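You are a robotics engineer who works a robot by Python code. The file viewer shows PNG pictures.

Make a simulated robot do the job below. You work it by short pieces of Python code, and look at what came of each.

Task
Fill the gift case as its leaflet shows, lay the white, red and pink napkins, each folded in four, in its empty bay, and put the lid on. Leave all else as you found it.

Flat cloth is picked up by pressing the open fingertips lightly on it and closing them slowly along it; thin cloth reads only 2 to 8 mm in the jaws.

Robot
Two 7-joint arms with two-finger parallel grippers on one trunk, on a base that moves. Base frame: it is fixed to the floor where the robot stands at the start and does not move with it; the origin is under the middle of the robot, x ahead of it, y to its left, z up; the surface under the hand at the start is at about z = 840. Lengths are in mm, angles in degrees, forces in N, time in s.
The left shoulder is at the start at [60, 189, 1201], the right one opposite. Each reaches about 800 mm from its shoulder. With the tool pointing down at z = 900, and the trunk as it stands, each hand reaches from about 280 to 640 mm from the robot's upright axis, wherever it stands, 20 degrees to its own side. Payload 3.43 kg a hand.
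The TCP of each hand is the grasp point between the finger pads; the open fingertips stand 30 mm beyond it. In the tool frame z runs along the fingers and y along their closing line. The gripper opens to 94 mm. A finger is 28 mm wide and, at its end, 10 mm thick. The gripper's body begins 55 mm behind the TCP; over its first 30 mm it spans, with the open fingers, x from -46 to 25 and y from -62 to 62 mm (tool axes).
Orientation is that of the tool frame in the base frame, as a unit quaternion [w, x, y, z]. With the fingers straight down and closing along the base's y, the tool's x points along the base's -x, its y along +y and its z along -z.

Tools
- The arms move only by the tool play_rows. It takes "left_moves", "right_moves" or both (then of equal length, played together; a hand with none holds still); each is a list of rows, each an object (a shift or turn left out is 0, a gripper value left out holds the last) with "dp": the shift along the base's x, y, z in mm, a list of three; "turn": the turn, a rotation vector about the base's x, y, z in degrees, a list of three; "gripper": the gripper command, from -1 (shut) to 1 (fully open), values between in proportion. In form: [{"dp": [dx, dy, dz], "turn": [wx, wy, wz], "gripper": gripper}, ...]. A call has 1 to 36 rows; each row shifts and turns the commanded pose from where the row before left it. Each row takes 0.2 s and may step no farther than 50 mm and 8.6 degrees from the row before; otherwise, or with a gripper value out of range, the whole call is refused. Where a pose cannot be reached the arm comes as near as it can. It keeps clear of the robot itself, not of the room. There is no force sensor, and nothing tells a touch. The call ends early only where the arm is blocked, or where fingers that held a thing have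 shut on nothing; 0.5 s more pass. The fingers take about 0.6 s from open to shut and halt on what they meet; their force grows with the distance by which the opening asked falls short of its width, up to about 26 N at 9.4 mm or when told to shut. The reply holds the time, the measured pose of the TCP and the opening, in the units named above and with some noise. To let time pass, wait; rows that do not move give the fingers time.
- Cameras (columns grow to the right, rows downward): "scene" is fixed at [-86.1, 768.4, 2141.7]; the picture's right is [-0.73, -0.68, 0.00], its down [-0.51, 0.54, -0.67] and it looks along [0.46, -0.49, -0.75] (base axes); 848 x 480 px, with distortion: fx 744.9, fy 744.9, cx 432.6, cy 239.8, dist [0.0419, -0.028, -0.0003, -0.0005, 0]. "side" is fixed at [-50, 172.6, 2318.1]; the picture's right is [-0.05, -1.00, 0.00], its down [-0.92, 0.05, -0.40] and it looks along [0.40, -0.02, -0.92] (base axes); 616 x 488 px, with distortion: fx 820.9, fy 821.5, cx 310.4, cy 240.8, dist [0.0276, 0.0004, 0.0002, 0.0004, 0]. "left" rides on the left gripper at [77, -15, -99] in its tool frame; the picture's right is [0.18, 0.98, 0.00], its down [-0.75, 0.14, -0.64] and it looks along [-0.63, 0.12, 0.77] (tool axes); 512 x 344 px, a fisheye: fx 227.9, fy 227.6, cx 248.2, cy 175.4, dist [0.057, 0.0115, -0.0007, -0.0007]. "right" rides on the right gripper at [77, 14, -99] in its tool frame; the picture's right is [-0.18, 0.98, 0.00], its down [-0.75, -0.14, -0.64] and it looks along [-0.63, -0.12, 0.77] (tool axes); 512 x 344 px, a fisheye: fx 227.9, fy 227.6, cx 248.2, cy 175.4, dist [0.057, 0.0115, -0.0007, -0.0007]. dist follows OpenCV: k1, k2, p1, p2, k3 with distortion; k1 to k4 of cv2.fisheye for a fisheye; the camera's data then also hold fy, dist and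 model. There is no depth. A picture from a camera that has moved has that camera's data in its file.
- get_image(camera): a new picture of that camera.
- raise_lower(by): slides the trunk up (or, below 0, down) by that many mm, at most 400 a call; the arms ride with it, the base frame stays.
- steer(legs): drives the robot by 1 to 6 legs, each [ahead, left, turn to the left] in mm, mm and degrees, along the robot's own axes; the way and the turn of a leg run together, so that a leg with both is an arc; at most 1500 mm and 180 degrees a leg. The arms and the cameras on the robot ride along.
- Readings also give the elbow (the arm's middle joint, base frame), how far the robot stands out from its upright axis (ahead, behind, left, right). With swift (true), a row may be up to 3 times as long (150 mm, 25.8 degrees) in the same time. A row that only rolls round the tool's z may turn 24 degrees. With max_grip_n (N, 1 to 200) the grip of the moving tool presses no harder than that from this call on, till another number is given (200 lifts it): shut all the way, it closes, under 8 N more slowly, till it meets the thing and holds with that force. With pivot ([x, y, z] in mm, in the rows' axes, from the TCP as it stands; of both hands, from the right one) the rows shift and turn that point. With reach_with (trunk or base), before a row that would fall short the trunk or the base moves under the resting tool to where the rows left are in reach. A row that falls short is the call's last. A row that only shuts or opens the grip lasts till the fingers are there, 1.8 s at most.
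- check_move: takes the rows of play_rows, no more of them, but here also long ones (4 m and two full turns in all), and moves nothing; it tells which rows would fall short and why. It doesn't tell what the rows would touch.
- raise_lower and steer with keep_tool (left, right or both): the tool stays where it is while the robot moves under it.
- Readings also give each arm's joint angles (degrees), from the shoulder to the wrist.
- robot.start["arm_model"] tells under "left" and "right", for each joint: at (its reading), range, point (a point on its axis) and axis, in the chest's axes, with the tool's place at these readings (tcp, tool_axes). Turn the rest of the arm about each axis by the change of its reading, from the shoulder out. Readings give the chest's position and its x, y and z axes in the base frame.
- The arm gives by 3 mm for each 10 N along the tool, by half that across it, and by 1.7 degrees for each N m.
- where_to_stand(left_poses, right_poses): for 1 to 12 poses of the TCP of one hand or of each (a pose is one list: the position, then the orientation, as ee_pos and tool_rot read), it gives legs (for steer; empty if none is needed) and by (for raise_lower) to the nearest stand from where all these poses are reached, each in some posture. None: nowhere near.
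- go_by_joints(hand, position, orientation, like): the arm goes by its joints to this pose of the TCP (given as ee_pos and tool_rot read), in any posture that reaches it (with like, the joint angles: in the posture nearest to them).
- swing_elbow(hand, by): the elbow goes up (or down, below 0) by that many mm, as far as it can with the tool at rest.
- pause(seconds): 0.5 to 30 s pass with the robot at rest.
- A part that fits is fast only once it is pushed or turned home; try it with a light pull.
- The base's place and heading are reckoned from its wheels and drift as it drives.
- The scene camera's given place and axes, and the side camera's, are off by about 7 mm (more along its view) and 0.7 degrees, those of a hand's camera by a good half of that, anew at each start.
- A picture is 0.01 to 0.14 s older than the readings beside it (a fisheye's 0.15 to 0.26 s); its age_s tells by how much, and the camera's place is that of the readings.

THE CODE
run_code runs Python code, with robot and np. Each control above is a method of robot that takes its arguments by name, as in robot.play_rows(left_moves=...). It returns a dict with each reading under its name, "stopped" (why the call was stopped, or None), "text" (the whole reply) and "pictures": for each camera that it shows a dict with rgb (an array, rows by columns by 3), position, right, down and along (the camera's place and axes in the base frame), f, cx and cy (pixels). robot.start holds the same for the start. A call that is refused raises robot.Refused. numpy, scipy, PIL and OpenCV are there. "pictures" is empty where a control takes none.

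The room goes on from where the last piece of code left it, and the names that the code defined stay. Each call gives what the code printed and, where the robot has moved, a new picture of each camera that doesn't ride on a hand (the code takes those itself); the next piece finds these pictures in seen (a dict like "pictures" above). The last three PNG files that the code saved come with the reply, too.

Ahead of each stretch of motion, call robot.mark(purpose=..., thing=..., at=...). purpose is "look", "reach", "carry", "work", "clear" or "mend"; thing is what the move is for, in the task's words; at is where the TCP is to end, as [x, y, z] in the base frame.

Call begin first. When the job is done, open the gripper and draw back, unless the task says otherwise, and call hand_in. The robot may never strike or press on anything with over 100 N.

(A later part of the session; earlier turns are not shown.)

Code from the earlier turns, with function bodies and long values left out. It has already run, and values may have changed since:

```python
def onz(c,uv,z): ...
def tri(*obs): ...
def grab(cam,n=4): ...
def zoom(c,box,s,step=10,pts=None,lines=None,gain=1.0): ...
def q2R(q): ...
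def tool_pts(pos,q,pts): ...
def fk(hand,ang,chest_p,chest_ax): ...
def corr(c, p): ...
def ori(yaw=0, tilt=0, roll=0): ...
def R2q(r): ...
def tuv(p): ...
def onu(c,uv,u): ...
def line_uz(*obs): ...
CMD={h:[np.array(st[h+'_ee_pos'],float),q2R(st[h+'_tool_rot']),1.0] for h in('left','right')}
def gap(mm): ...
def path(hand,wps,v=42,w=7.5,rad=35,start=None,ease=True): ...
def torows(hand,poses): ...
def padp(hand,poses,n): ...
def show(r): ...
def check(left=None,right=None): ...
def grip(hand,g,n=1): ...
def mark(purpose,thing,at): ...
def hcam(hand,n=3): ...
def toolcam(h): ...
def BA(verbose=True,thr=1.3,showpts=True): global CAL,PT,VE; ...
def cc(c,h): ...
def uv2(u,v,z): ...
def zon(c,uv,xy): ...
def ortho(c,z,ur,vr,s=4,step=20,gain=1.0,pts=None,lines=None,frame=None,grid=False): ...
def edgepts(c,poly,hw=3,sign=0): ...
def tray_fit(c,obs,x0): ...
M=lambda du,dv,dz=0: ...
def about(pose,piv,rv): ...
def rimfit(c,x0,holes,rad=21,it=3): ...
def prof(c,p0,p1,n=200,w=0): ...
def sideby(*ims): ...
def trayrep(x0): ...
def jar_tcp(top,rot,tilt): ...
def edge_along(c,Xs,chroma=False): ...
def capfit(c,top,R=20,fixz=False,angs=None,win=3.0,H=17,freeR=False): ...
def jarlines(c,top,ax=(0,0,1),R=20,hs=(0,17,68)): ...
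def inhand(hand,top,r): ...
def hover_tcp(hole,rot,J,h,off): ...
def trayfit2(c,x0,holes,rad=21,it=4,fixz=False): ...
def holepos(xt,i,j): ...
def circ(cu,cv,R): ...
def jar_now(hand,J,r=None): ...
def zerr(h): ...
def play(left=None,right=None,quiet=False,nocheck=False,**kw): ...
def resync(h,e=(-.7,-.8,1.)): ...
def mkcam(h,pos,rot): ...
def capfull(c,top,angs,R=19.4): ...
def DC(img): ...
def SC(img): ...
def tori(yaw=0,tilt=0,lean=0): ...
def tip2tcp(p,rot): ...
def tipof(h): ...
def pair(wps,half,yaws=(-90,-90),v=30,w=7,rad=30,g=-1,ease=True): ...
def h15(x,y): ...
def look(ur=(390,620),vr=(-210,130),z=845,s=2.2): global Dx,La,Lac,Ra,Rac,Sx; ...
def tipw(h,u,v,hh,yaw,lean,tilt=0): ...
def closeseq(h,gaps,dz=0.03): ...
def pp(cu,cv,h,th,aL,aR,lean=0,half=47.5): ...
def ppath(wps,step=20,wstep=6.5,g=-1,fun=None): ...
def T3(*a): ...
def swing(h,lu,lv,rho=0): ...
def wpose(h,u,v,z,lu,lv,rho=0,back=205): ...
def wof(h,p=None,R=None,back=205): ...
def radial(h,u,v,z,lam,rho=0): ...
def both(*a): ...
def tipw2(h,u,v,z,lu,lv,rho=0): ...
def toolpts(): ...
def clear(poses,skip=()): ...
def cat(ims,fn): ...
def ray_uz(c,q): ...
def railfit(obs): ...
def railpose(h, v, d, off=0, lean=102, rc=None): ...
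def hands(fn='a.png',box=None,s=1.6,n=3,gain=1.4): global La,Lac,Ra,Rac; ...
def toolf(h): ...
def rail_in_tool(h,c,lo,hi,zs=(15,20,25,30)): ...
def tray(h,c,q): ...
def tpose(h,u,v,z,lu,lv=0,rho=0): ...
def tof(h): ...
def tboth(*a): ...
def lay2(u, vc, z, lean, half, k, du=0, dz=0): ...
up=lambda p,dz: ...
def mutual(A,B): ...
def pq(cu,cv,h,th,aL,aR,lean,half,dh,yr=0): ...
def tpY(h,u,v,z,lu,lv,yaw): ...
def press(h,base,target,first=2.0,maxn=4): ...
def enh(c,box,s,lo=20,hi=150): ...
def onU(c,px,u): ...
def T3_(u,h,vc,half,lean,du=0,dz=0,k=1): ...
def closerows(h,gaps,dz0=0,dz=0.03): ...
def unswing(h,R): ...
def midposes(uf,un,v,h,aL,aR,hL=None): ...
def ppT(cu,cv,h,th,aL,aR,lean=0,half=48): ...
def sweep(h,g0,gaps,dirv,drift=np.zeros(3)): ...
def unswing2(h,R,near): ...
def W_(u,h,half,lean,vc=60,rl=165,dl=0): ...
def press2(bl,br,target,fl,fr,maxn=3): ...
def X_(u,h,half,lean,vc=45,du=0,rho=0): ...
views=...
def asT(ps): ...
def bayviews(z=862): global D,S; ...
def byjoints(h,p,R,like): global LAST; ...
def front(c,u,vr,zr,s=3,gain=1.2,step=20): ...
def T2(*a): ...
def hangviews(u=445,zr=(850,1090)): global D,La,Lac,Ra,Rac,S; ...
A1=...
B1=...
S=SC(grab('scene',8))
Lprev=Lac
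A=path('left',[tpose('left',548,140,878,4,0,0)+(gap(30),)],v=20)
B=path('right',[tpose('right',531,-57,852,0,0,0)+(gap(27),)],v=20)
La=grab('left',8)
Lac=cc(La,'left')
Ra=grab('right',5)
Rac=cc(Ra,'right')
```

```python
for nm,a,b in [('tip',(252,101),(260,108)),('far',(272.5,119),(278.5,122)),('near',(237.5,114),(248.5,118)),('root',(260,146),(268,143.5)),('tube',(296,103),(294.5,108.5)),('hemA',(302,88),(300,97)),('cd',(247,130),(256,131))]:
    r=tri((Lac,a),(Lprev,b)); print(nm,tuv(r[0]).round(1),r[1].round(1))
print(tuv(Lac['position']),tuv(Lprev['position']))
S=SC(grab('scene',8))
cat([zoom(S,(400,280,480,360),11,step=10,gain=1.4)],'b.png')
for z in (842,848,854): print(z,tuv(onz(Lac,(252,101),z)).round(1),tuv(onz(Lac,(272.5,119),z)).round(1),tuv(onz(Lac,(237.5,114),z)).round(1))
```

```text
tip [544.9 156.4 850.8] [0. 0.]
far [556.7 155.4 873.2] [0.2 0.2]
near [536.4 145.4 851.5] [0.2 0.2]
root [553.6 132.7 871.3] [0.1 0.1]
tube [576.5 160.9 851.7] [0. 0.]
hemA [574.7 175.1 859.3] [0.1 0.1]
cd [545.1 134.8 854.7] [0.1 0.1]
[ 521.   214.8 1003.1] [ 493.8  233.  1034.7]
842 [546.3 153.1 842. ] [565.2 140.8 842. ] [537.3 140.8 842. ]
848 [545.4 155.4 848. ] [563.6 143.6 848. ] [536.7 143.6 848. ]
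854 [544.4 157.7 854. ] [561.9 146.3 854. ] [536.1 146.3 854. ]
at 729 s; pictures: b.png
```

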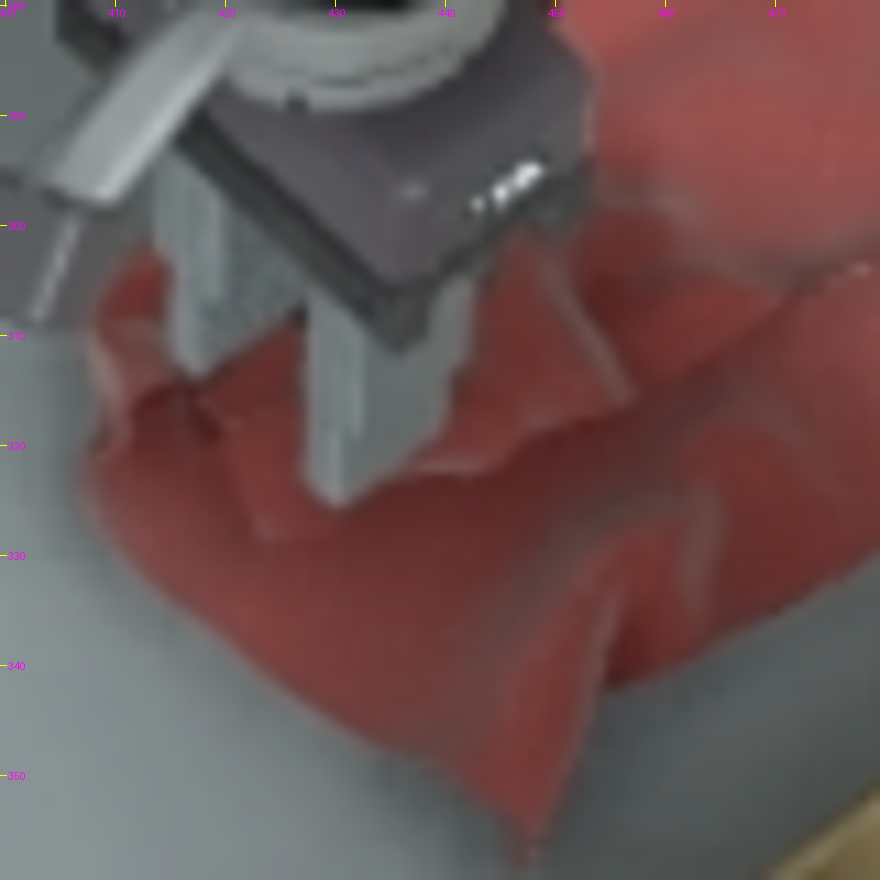

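```python
A=path('left',[tpose('left',556,150,880,2,0,0)+(gap(26),),tpose('left',556,150,857,2,0,0)+(gap(26),)],v=14,rad=6)
B=path('right',[tpose('right',530,-58,841.5,0,0,0)+(gap(27),)],v=6)
print(len(A),len(B),min(mutual(A,B)),clear(A),clear(B),check(A,B)[:100])
r=play(A,B,max_grip_n=25)
press('right',0.0,1.4,first=2.0,maxn=3)
La=grab('left',5); Lac=cc(La,'left'); Ra=grab('right',5); Rac=cc(Ra,'right')
cat([zoom(Lac,(180,45,350,195),5,step=10,gain=1.5),zoom(Rac,(170,45,340,195),5,step=10,gain=1.1)],'a.png')
```

```text
4 3 107 {'shelf': (72, 0), 'leaflet': (87, 0), 'wshelf': (223, 1), 'wall': (438, 0), 'case': (96, 3), 'jars': (104, 3), 'table': (16, 3)} {'shelf': (104, 0), 'leaflet': (119, 0), 'wshelf': (427, 0), 'wall': (188, 1), 'case': (70, 2), 'jars': (206, 2), 'table': (2, 2)} every row is in reach
left [567.2  98.2 887.8] err [0.8 0.1 0.8] [-0.1  0.2  0. ] gap 25.6 J [-10.2, 65.8, 6.6, 68.0, -0.1, 37.6, -85.0] elb [361.8, 134.0, 1281.2]
right [ 522.9 -107.1  871.6] err [ 0.5 -0.4  0.1] [-0.2 -0.2 -0.1] gap 25.3 J [-10.2, 65.3, 1.8, 83.6, -0.6, 29.1, -73.9] elb [358.9, -134.8, 1297.1]
t 730.2 chest [3.5, -0.0, 1200.7] stopped None
right cmd 869.5 rep 870.0 over 0.5
right cmd 868.5 rep 869.9 over 1.43
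at 731 s; pictures: scene, side, a.png
```

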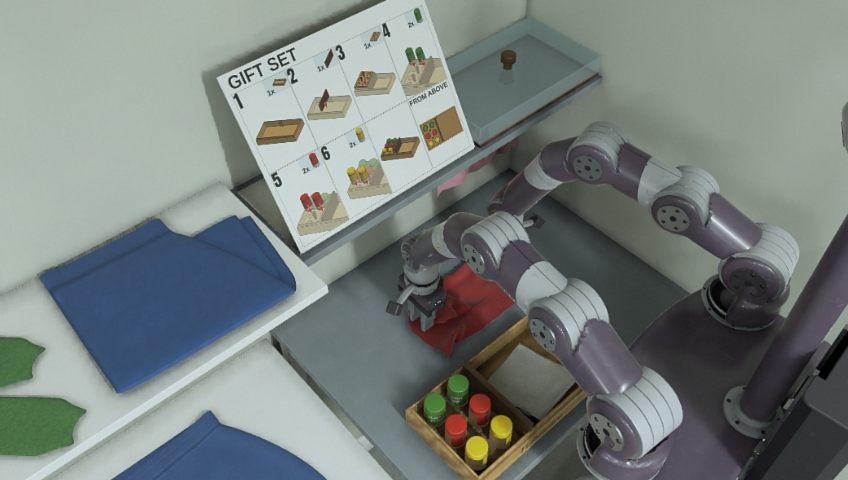

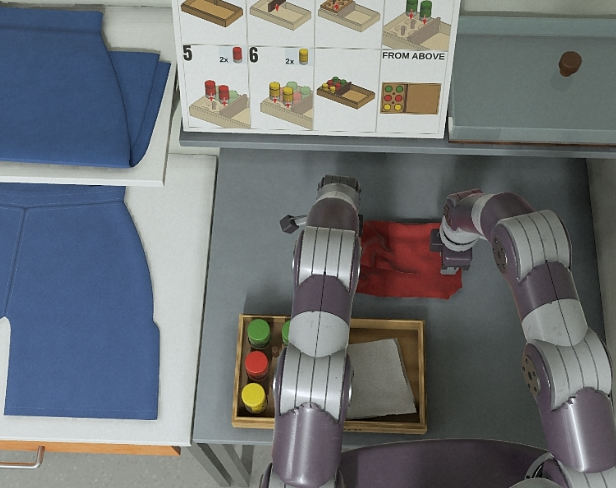

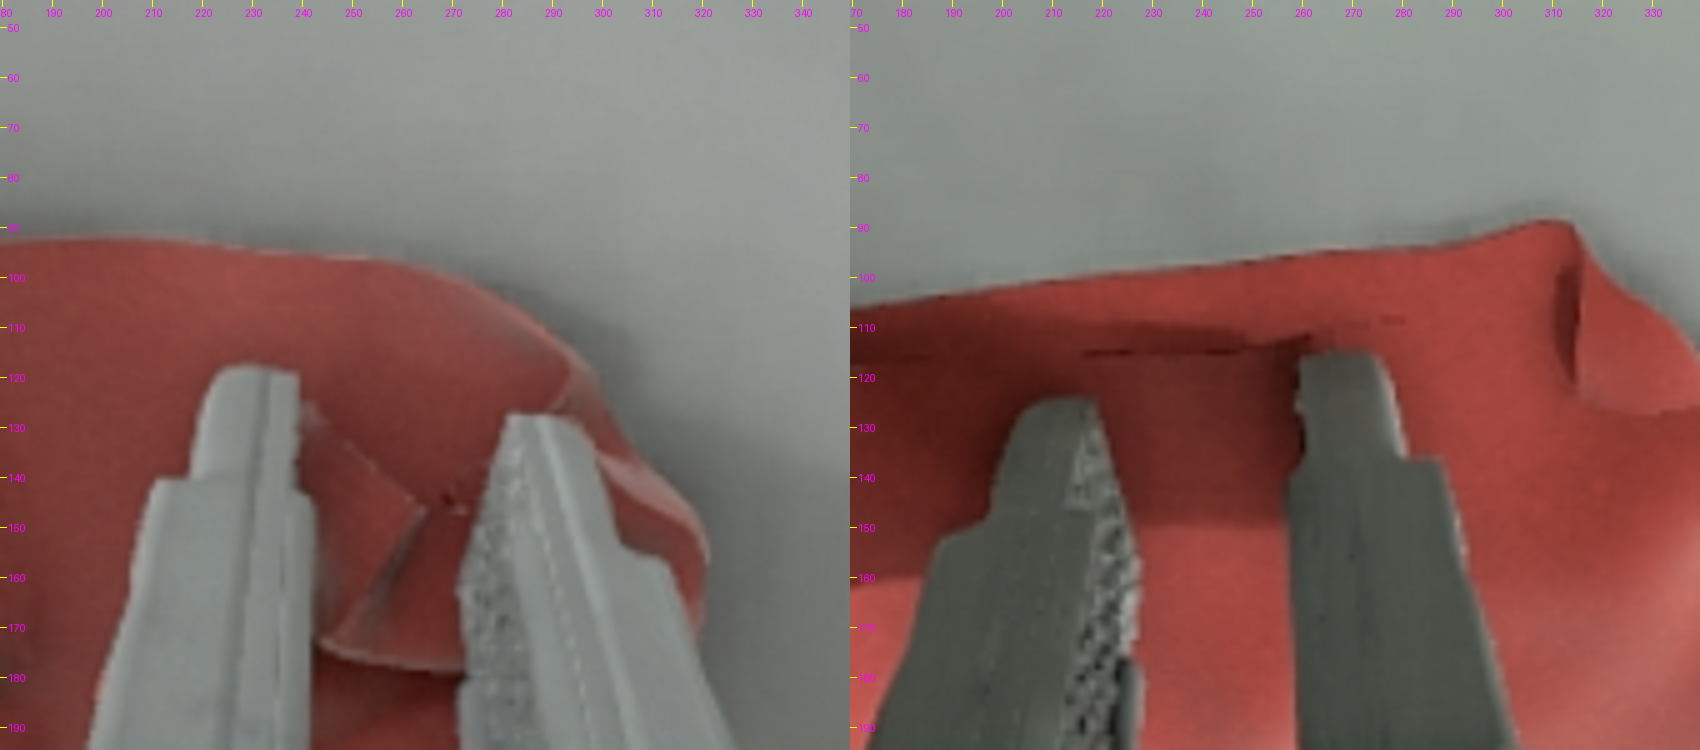

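```python
r=tri((Lac,(264.5,146)),(Lprev,(278.5,122))); print(tuv(r[0]).round(1),r[1])
r=tri((Lac,(245,173)),(Lprev,(268,143.5))); print(tuv(r[0]).round(1),r[1])
B=closerows('right',[24,21,18,15,12])+closerows('right',[-1,-1,-1],dz0=0.3)
p,R,_=CMD['left']
A=[(p+M(0,-1,-1)*min(i,3),R,g) for i,g in enumerate([gap(26),gap(23),gap(20),gap(16),gap(12),-1,-1,-1])]
r=play(A,B,max_grip_n=25)
La=grab('left',5); Lac=cc(La,'left'); Ra=grab('right',5); Rac=cc(Ra,'right')
cat([zoom(Lac,(180,45,350,195),5,step=10,gain=1.5),zoom(Rac,(170,45,340,195),5,step=10,gain=1.1)],'a.png')
```

```text
[562.  149.1 859.5] [0.1 0.1]
[551.8 135.3 873.9] [1.1 1.1]
left [566.7  94.4 884.4] err [ 0.5 -0.7  0.4] [0.1 0.  0.1] gap 1.8 J [-10.7, 66.4, 6.6, 67.4, -0.5, 37.5, -84.1] elb [361.9, 132.0, 1278.0]
right [ 522.6 -106.6  869.9] err [0.2 0.1 1.2] [-0.2  0.   0.1] gap 0.0 J [-10.2, 65.6, 1.8, 83.1, -0.5, 29.3, -74.1] elb [359.9, -135.0, 1295.0]
t 733.5 chest [3.1, -0.0, 1200.7] stopped None
at 734 s; pictures: scene, side, a.png
```

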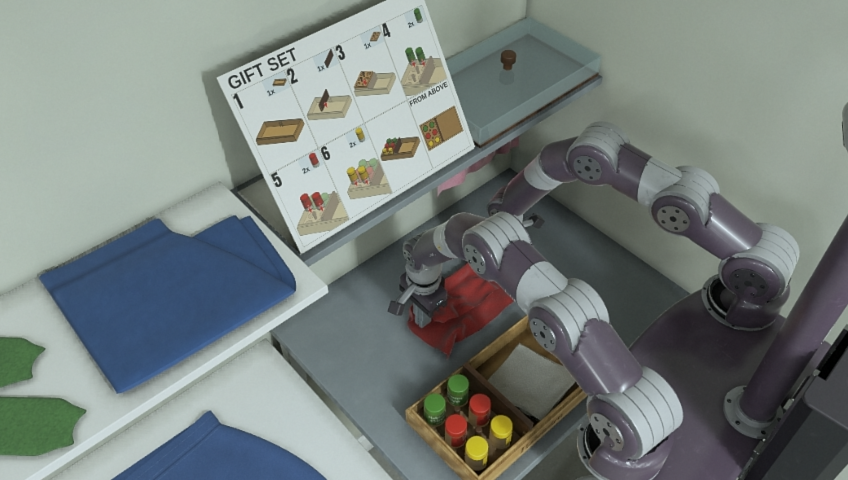

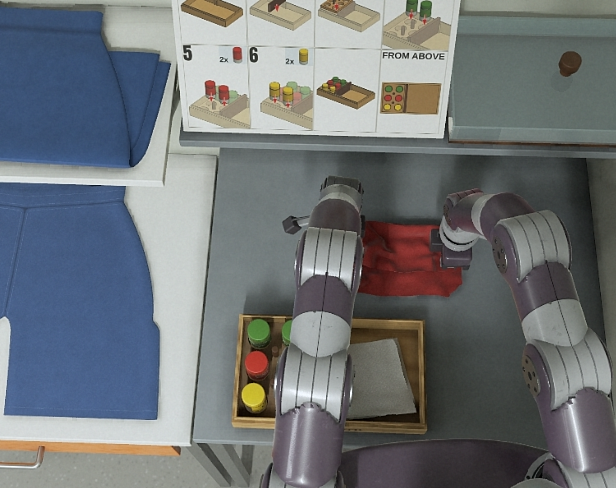

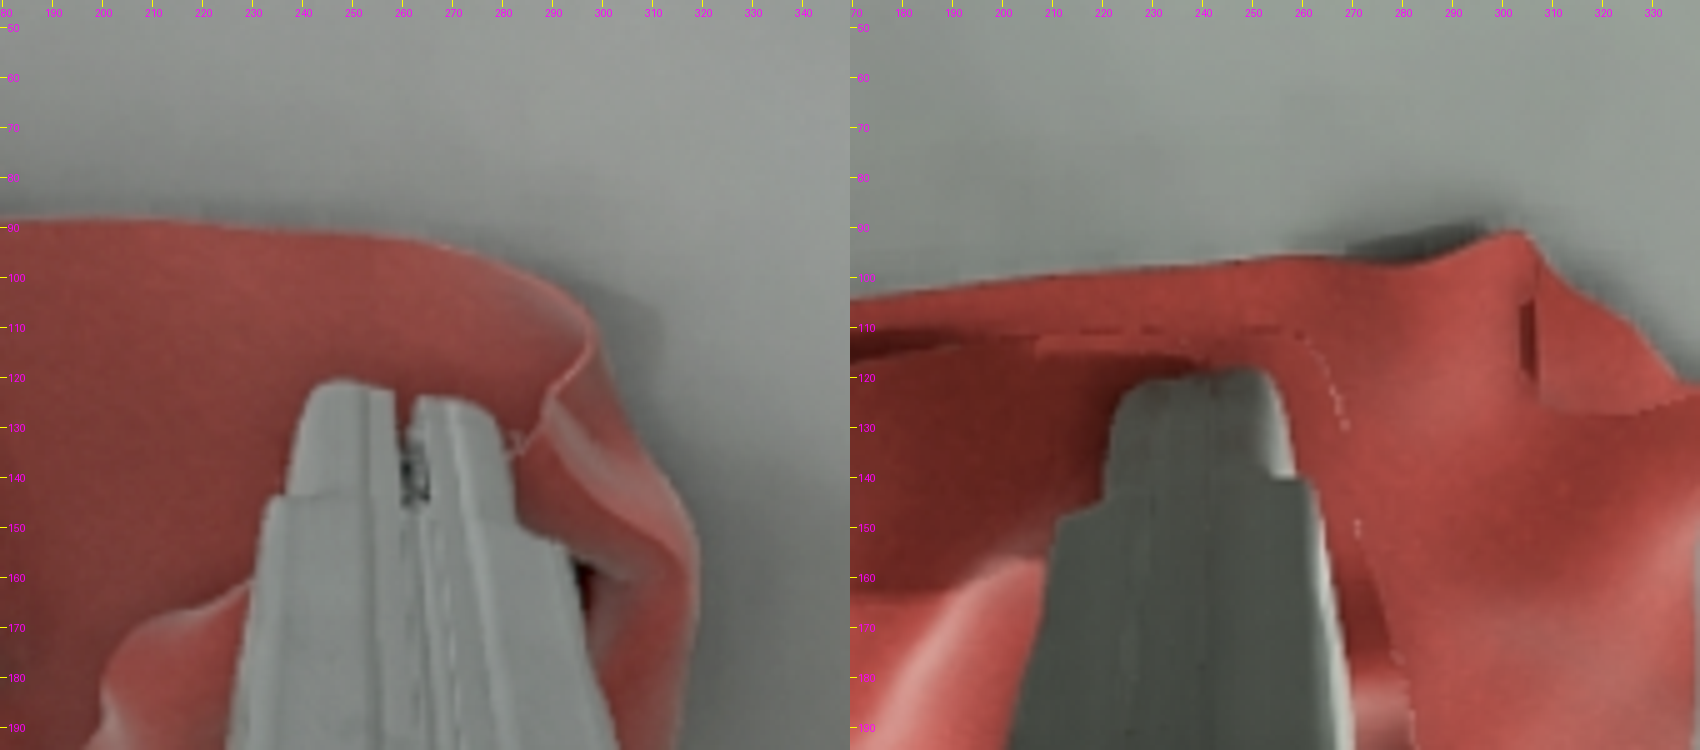

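```python
mark('mend','red napkin',tpose('right',540,-56,839,-1,0,0)[0])
B=[tpose('right',530,-58,846,0,0,0)+(-1,),tpose('right',534,-57,852,-0.5,0,0)+(gap(15),),tpose('right',539,-56,853,-1,0,0)+(gap(29),),tpose('right',540,-56,850,-1,0,0)+(gap(29),)]
r=play(None,B,max_grip_n=25)
Ra=grab('right',5); Rac=cc(Ra,'right'); D=DC(grab('side',4))
cat([zoom(Rac,(140,60,370,215),4.3,step=10,gain=1.1),ortho(Rac,843,(450,630),(-110,20),s=4,gain=1.1)],'a.png')
```

```text
left [567.   95.1 884.8] err [ 0.8 -0.   0.8] [0.1 0.2 0.1] gap 1.8 J [-10.6, 66.3, 6.6, 67.5, -0.5, 37.6, -84.2] elb [361.9, 132.0, 1278.0]
right [ 533.3 -106.2  880.3] err [ 0.3 -0.5  0.3] [-0.1  0.1  0.1] gap 29.4 J [-9.9, 66.5, 0.4, 80.2, 0.2, 33.9, -75.1] elb [361.0, -136.1, 1294.9]
t 734.8 chest [3.5, -0.0, 1200.7] stopped None
at 735 s; pictures: scene, side, a.png
```

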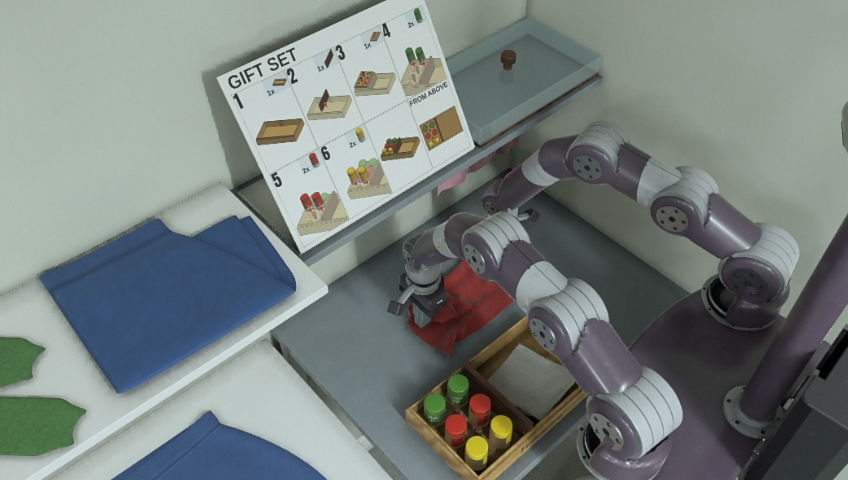

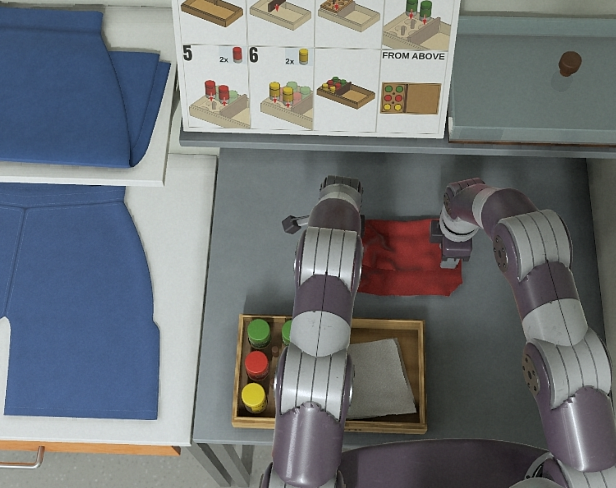

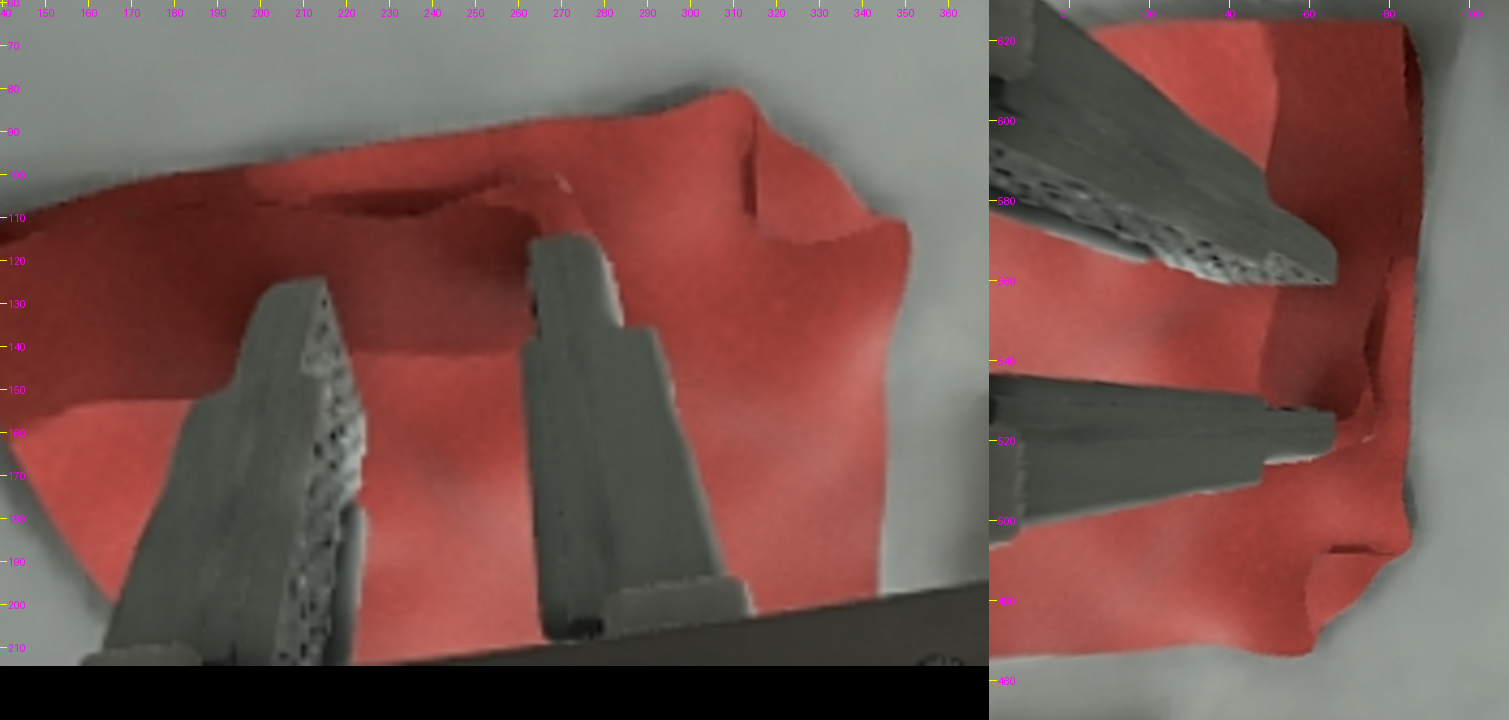

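```python
B=[tpose('right',543,-57,845,-0.8,0,0)+(gap(29),),tpose('right',543,-57,840,-0.8,0,0)+(gap(29),)]
r=play(None,B,max_grip_n=25,quiet=True)
press('right',0.15,2.0,first=2.0,maxn=2)
Ra=grab('right',3); Rac=cc(Ra,'right'); im1=zoom(Rac,(150,60,350,215),4,step=10,gain=1.1)
B=closerows('right',[26,23,20])
r=play(None,B,max_grip_n=25)
Ra=grab('right',3); Rac=cc(Ra,'right'); im2=zoom(Rac,(150,60,350,215),4,step=10,gain=1.1)
cat([im1,im2],'a.png')
```

```text
right cmd 868.0 rep 870.0 over 1.85
left [566.9  95.3 884.9] err [0.7 0.2 0.9] [0.1 0.  0.1] gap 1.8 J [-10.6, 66.4, 6.6, 67.4, -0.5, 37.6, -84.2] elb [361.9, 132.0, 1278.0]
right [ 536.4 -107.6  870. ] err [ 0.6 -0.6  2.1] [ 0.  -0.2  0.1] gap 20.3 J [-9.7, 68.1, 0.6, 78.7, 0.3, 33.1, -75.4] elb [363.1, -136.9, 1286.0]
t 742.1 chest [3.0, 0.2, 1200.7] stopped None
at 742 s; pictures: scene, side, a.png
```

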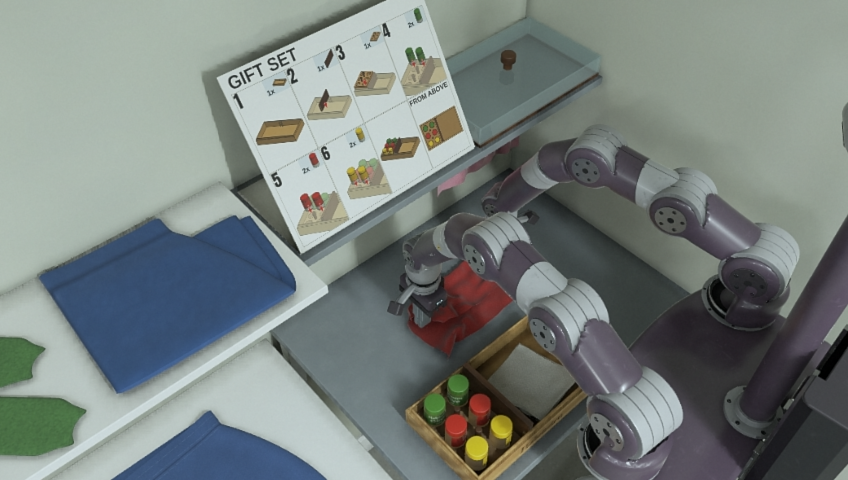

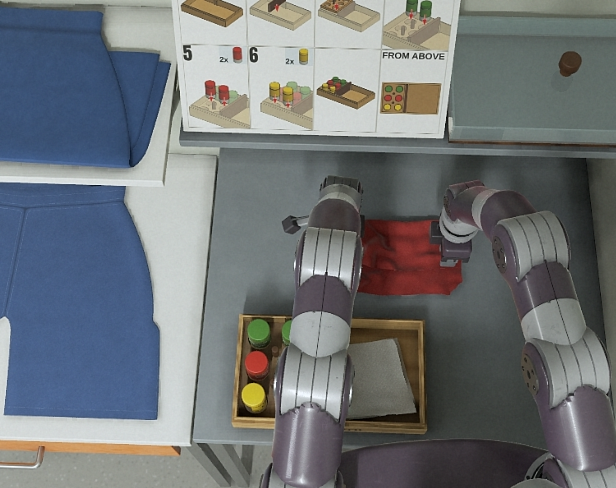

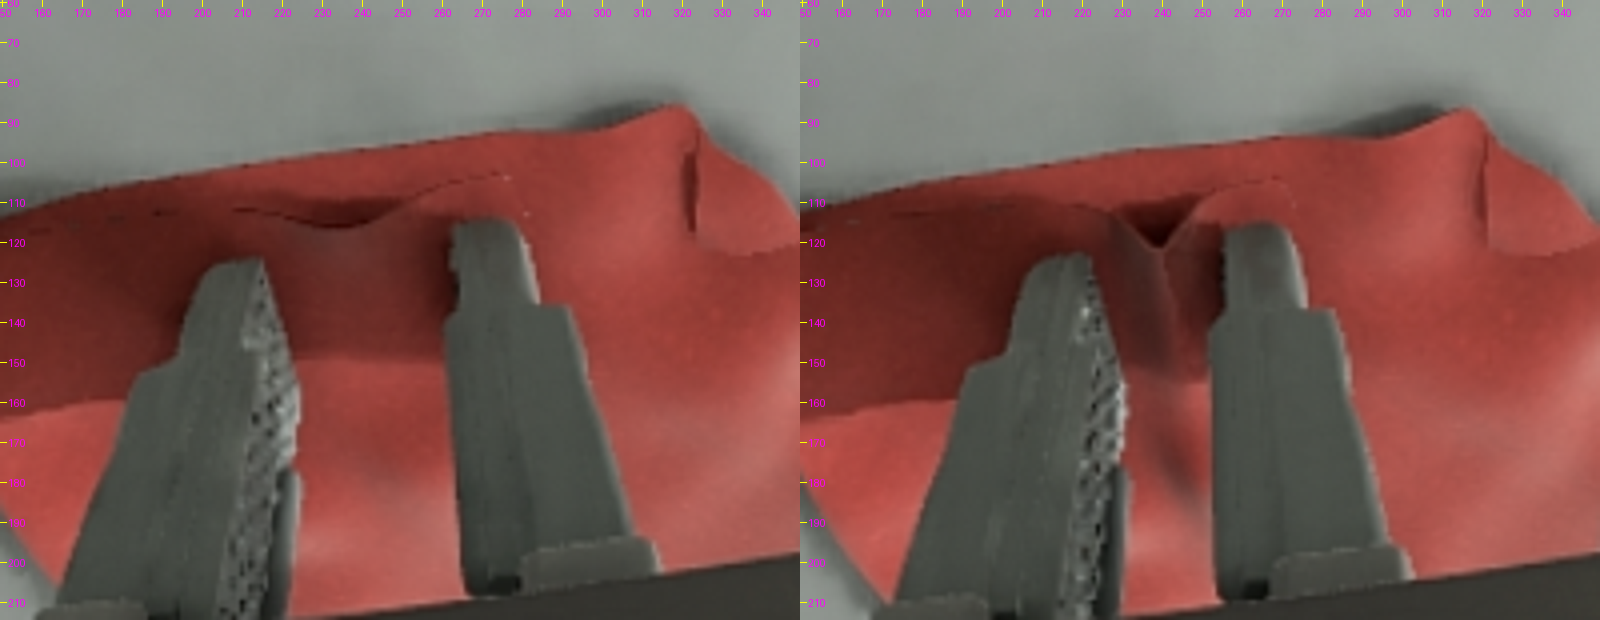

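```python
B=closerows('right',[16,12],dz0=0.3)+closerows('right',[-1,-1,-1],dz0=1.0)
r=play(None,B,max_grip_n=25)
assert r['right_finger_gap']>1.0
w0=tuple(tof('left'))+tuple(tof('right'))
w1=(552,150,868,3,0,0, 542,-58,856,1,0,0)
w2=(525,155,905,7,0,0, 522,-66,901,7,0,0)
A,B=ppath([w0,w1,w2],step=14,fun=tboth)
print(len(A),min(mutual(A,B)),clear(A),clear(B))
mark('work','red napkin',A[-1][0])
r=play(A,B,max_grip_n=25)
views((400,650),(-130,230),860)
```

```text
left [566.9  95.1 884.9] err [ 0.7 -0.   0.9] [0.1 0.  0.1] gap 1.8 J [-10.6, 66.4, 6.6, 67.4, -0.5, 37.6, -84.2] elb [361.9, 132.0, 1278.0]
right [ 536.2 -107.3  870.1] err [ 0.4 -0.3  1.2] [ 0.2 -0.1  0.2] gap 2.4 J [-9.6, 68.1, 0.6, 78.6, 0.7, 33.3, -75.9] elb [364.0, -137.1, 1286.0]
t 748.5 chest [3.2, -0.0, 1200.7] stopped None
7 109 {'shelf': (45, 6), 'leaflet': (60, 6), 'wshelf': (208, 6), 'wall': (441, 0), 'case': (95, 0), 'jars': (91, 6), 'table': (17, 0)} {'shelf': (50, 6), 'leaflet': (76, 6), 'wshelf': (423, 4), 'wall': (180, 6), 'case': (83, 0), 'jars': (210, 0), 'table': (3, 0)}
left [533.5 106.1 935. ] err [ 0.1 -0.1  0.2] [0.  0.3 0. ] gap 1.8 J [-10.2, 49.8, 12.2, 84.9, -1.3, 26.5, -83.9] elb [332.9, 140.1, 1348.0]
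right [ 510.1 -114.2  931.1] err [ 0.1 -0.6  0.3] [-0.  -0.1  0.1] gap 2.4 J [-10.3, 51.1, 4.9, 96.7, -5.5, 20.4, -69.5] elb [330.1, -139.8, 1360.8]
t 750.9 chest [3.2, -0.0, 1200.7] stopped None
at 751 s; pictures: scene, side, a.png, b.png, c.png
```

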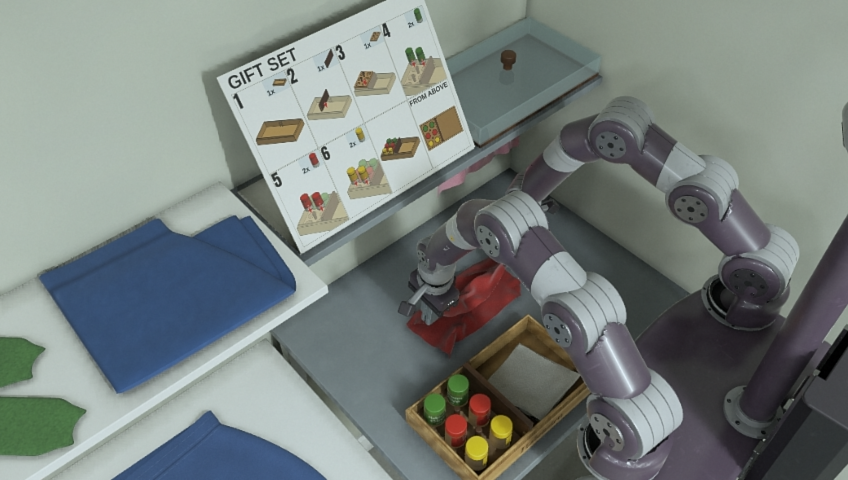

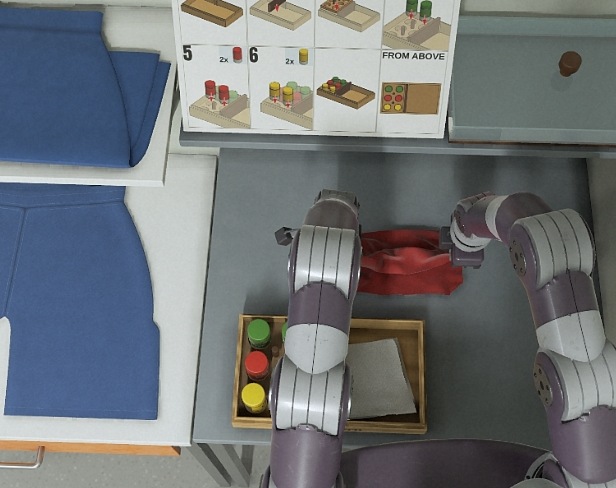

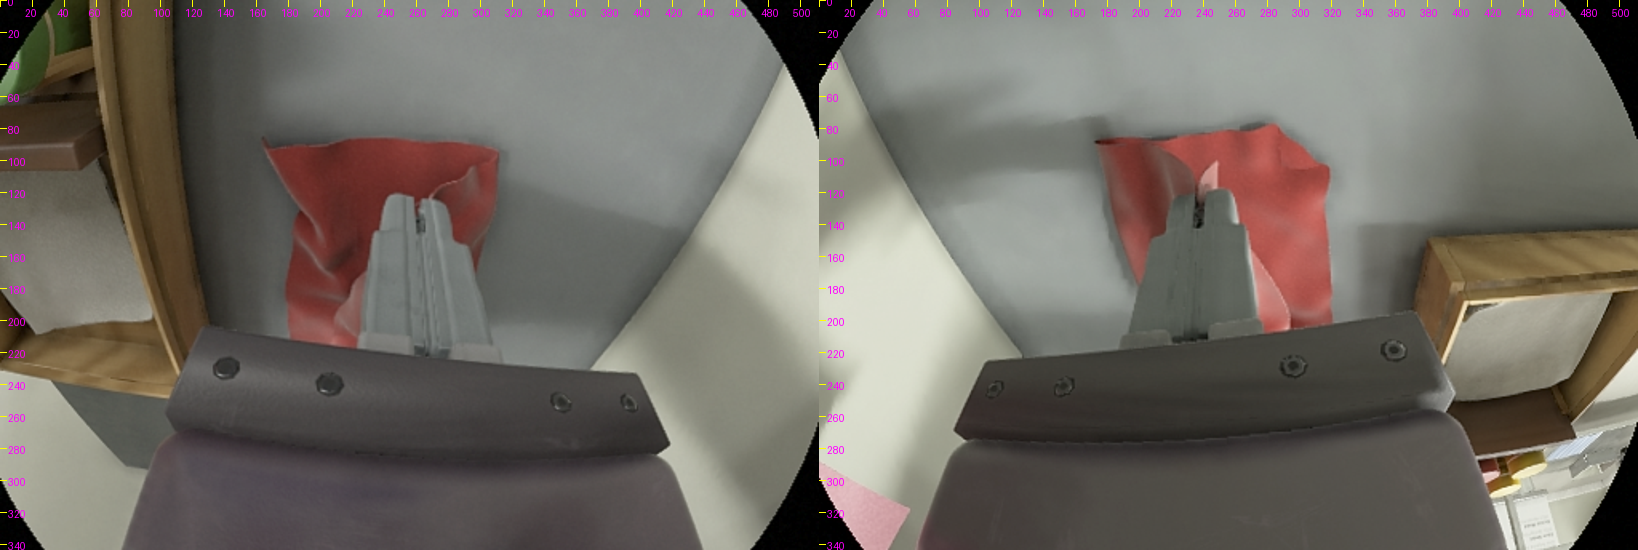

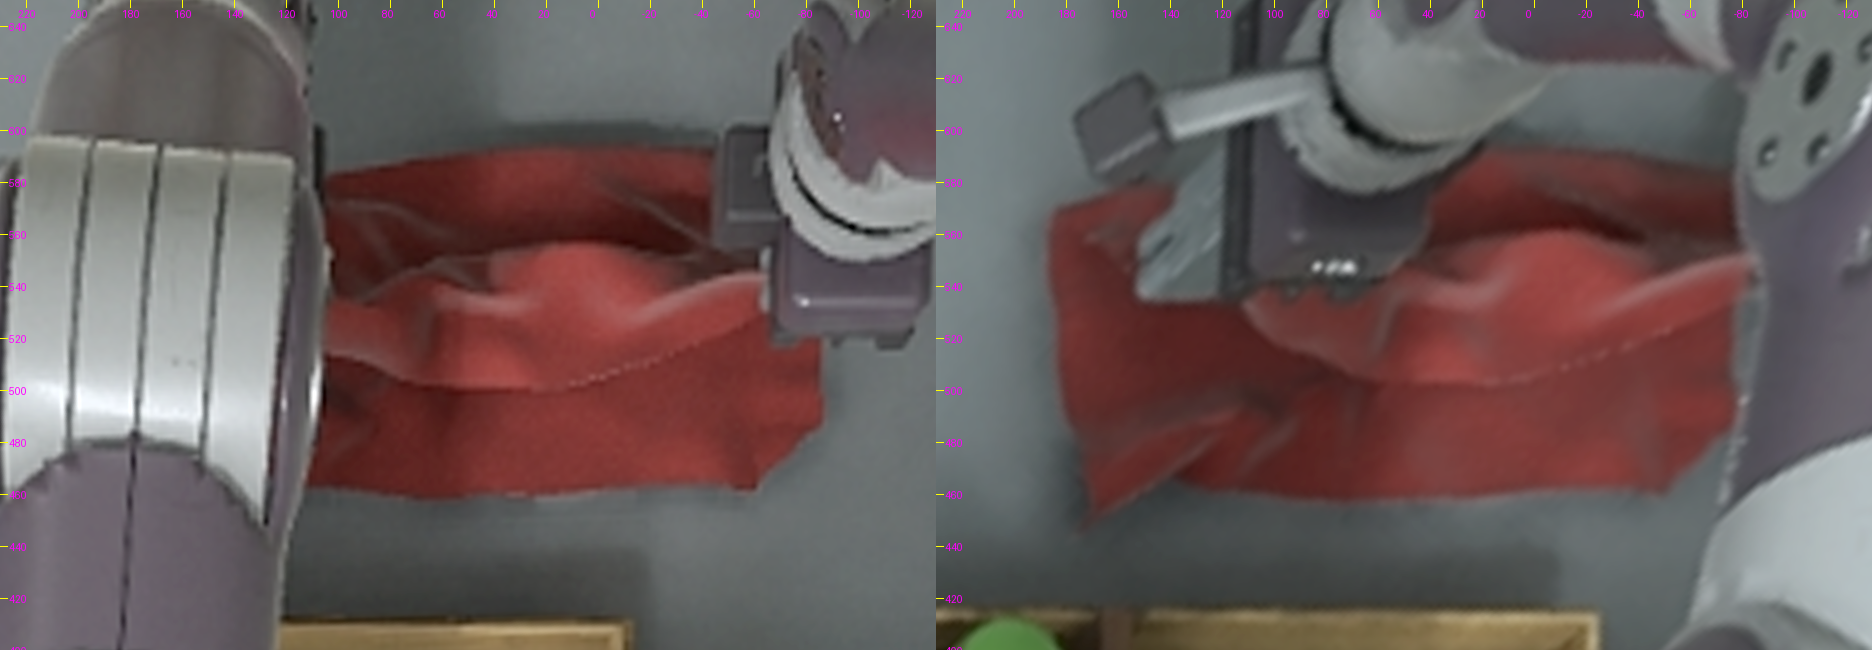

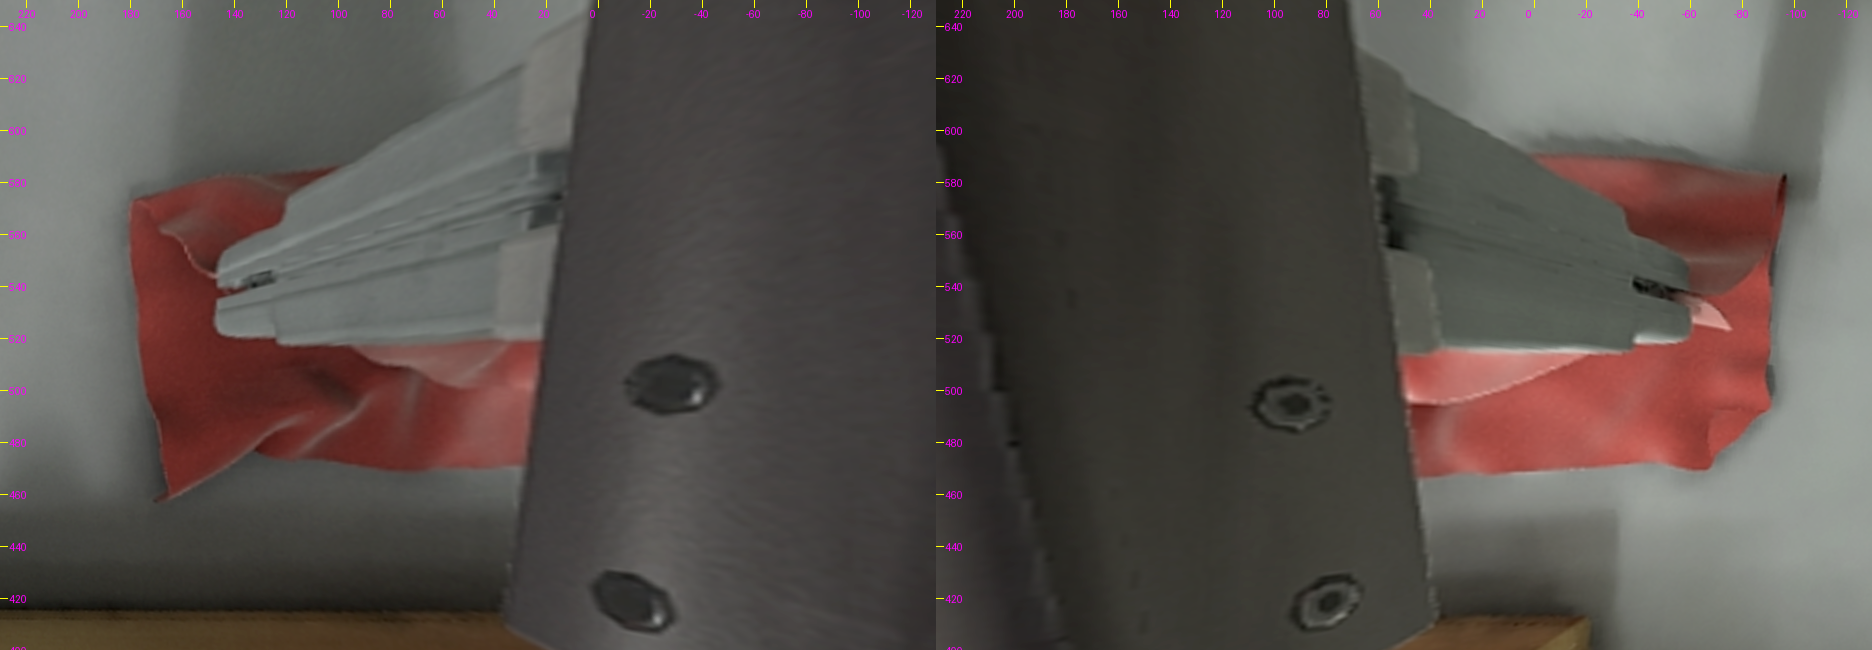

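```python
w0=tuple(tof('left'))+tuple(tof('right'))
w1=(522,165,903,7,0,0, 520,-68,898,7,0,0)
w2=(512,171,880,5,0,0, 512,-68,875,5,0,0)
A,B=ppath([w0,w1,w2],step=9,fun=tboth)
r=play(A,B,max_grip_n=25)
views((400,650),(-130,230),850)
```

```text
left [523.  122.8 910.2] err [-0.  -0.4  0.3] [-0.  -0.1  0.1] gap 1.8 J [-8.3, 51.6, 13.8, 85.1, -0.8, 24.3, -86.2] elb [339.8, 148.0, 1334.0]
right [ 500.4 -114.9  905.4] err [-0.5 -0.1  0.5] [-0.1 -0.3  0.1] gap 2.4 J [-10.3, 54.0, 6.1, 95.6, -4.8, 19.1, -70.1] elb [339.1, -138.1, 1343.1]
t 752.5 chest [3.2, 0.1, 1200.7] stopped None
at 752 s; pictures: scene, side, a.png, b.png, c.png
```

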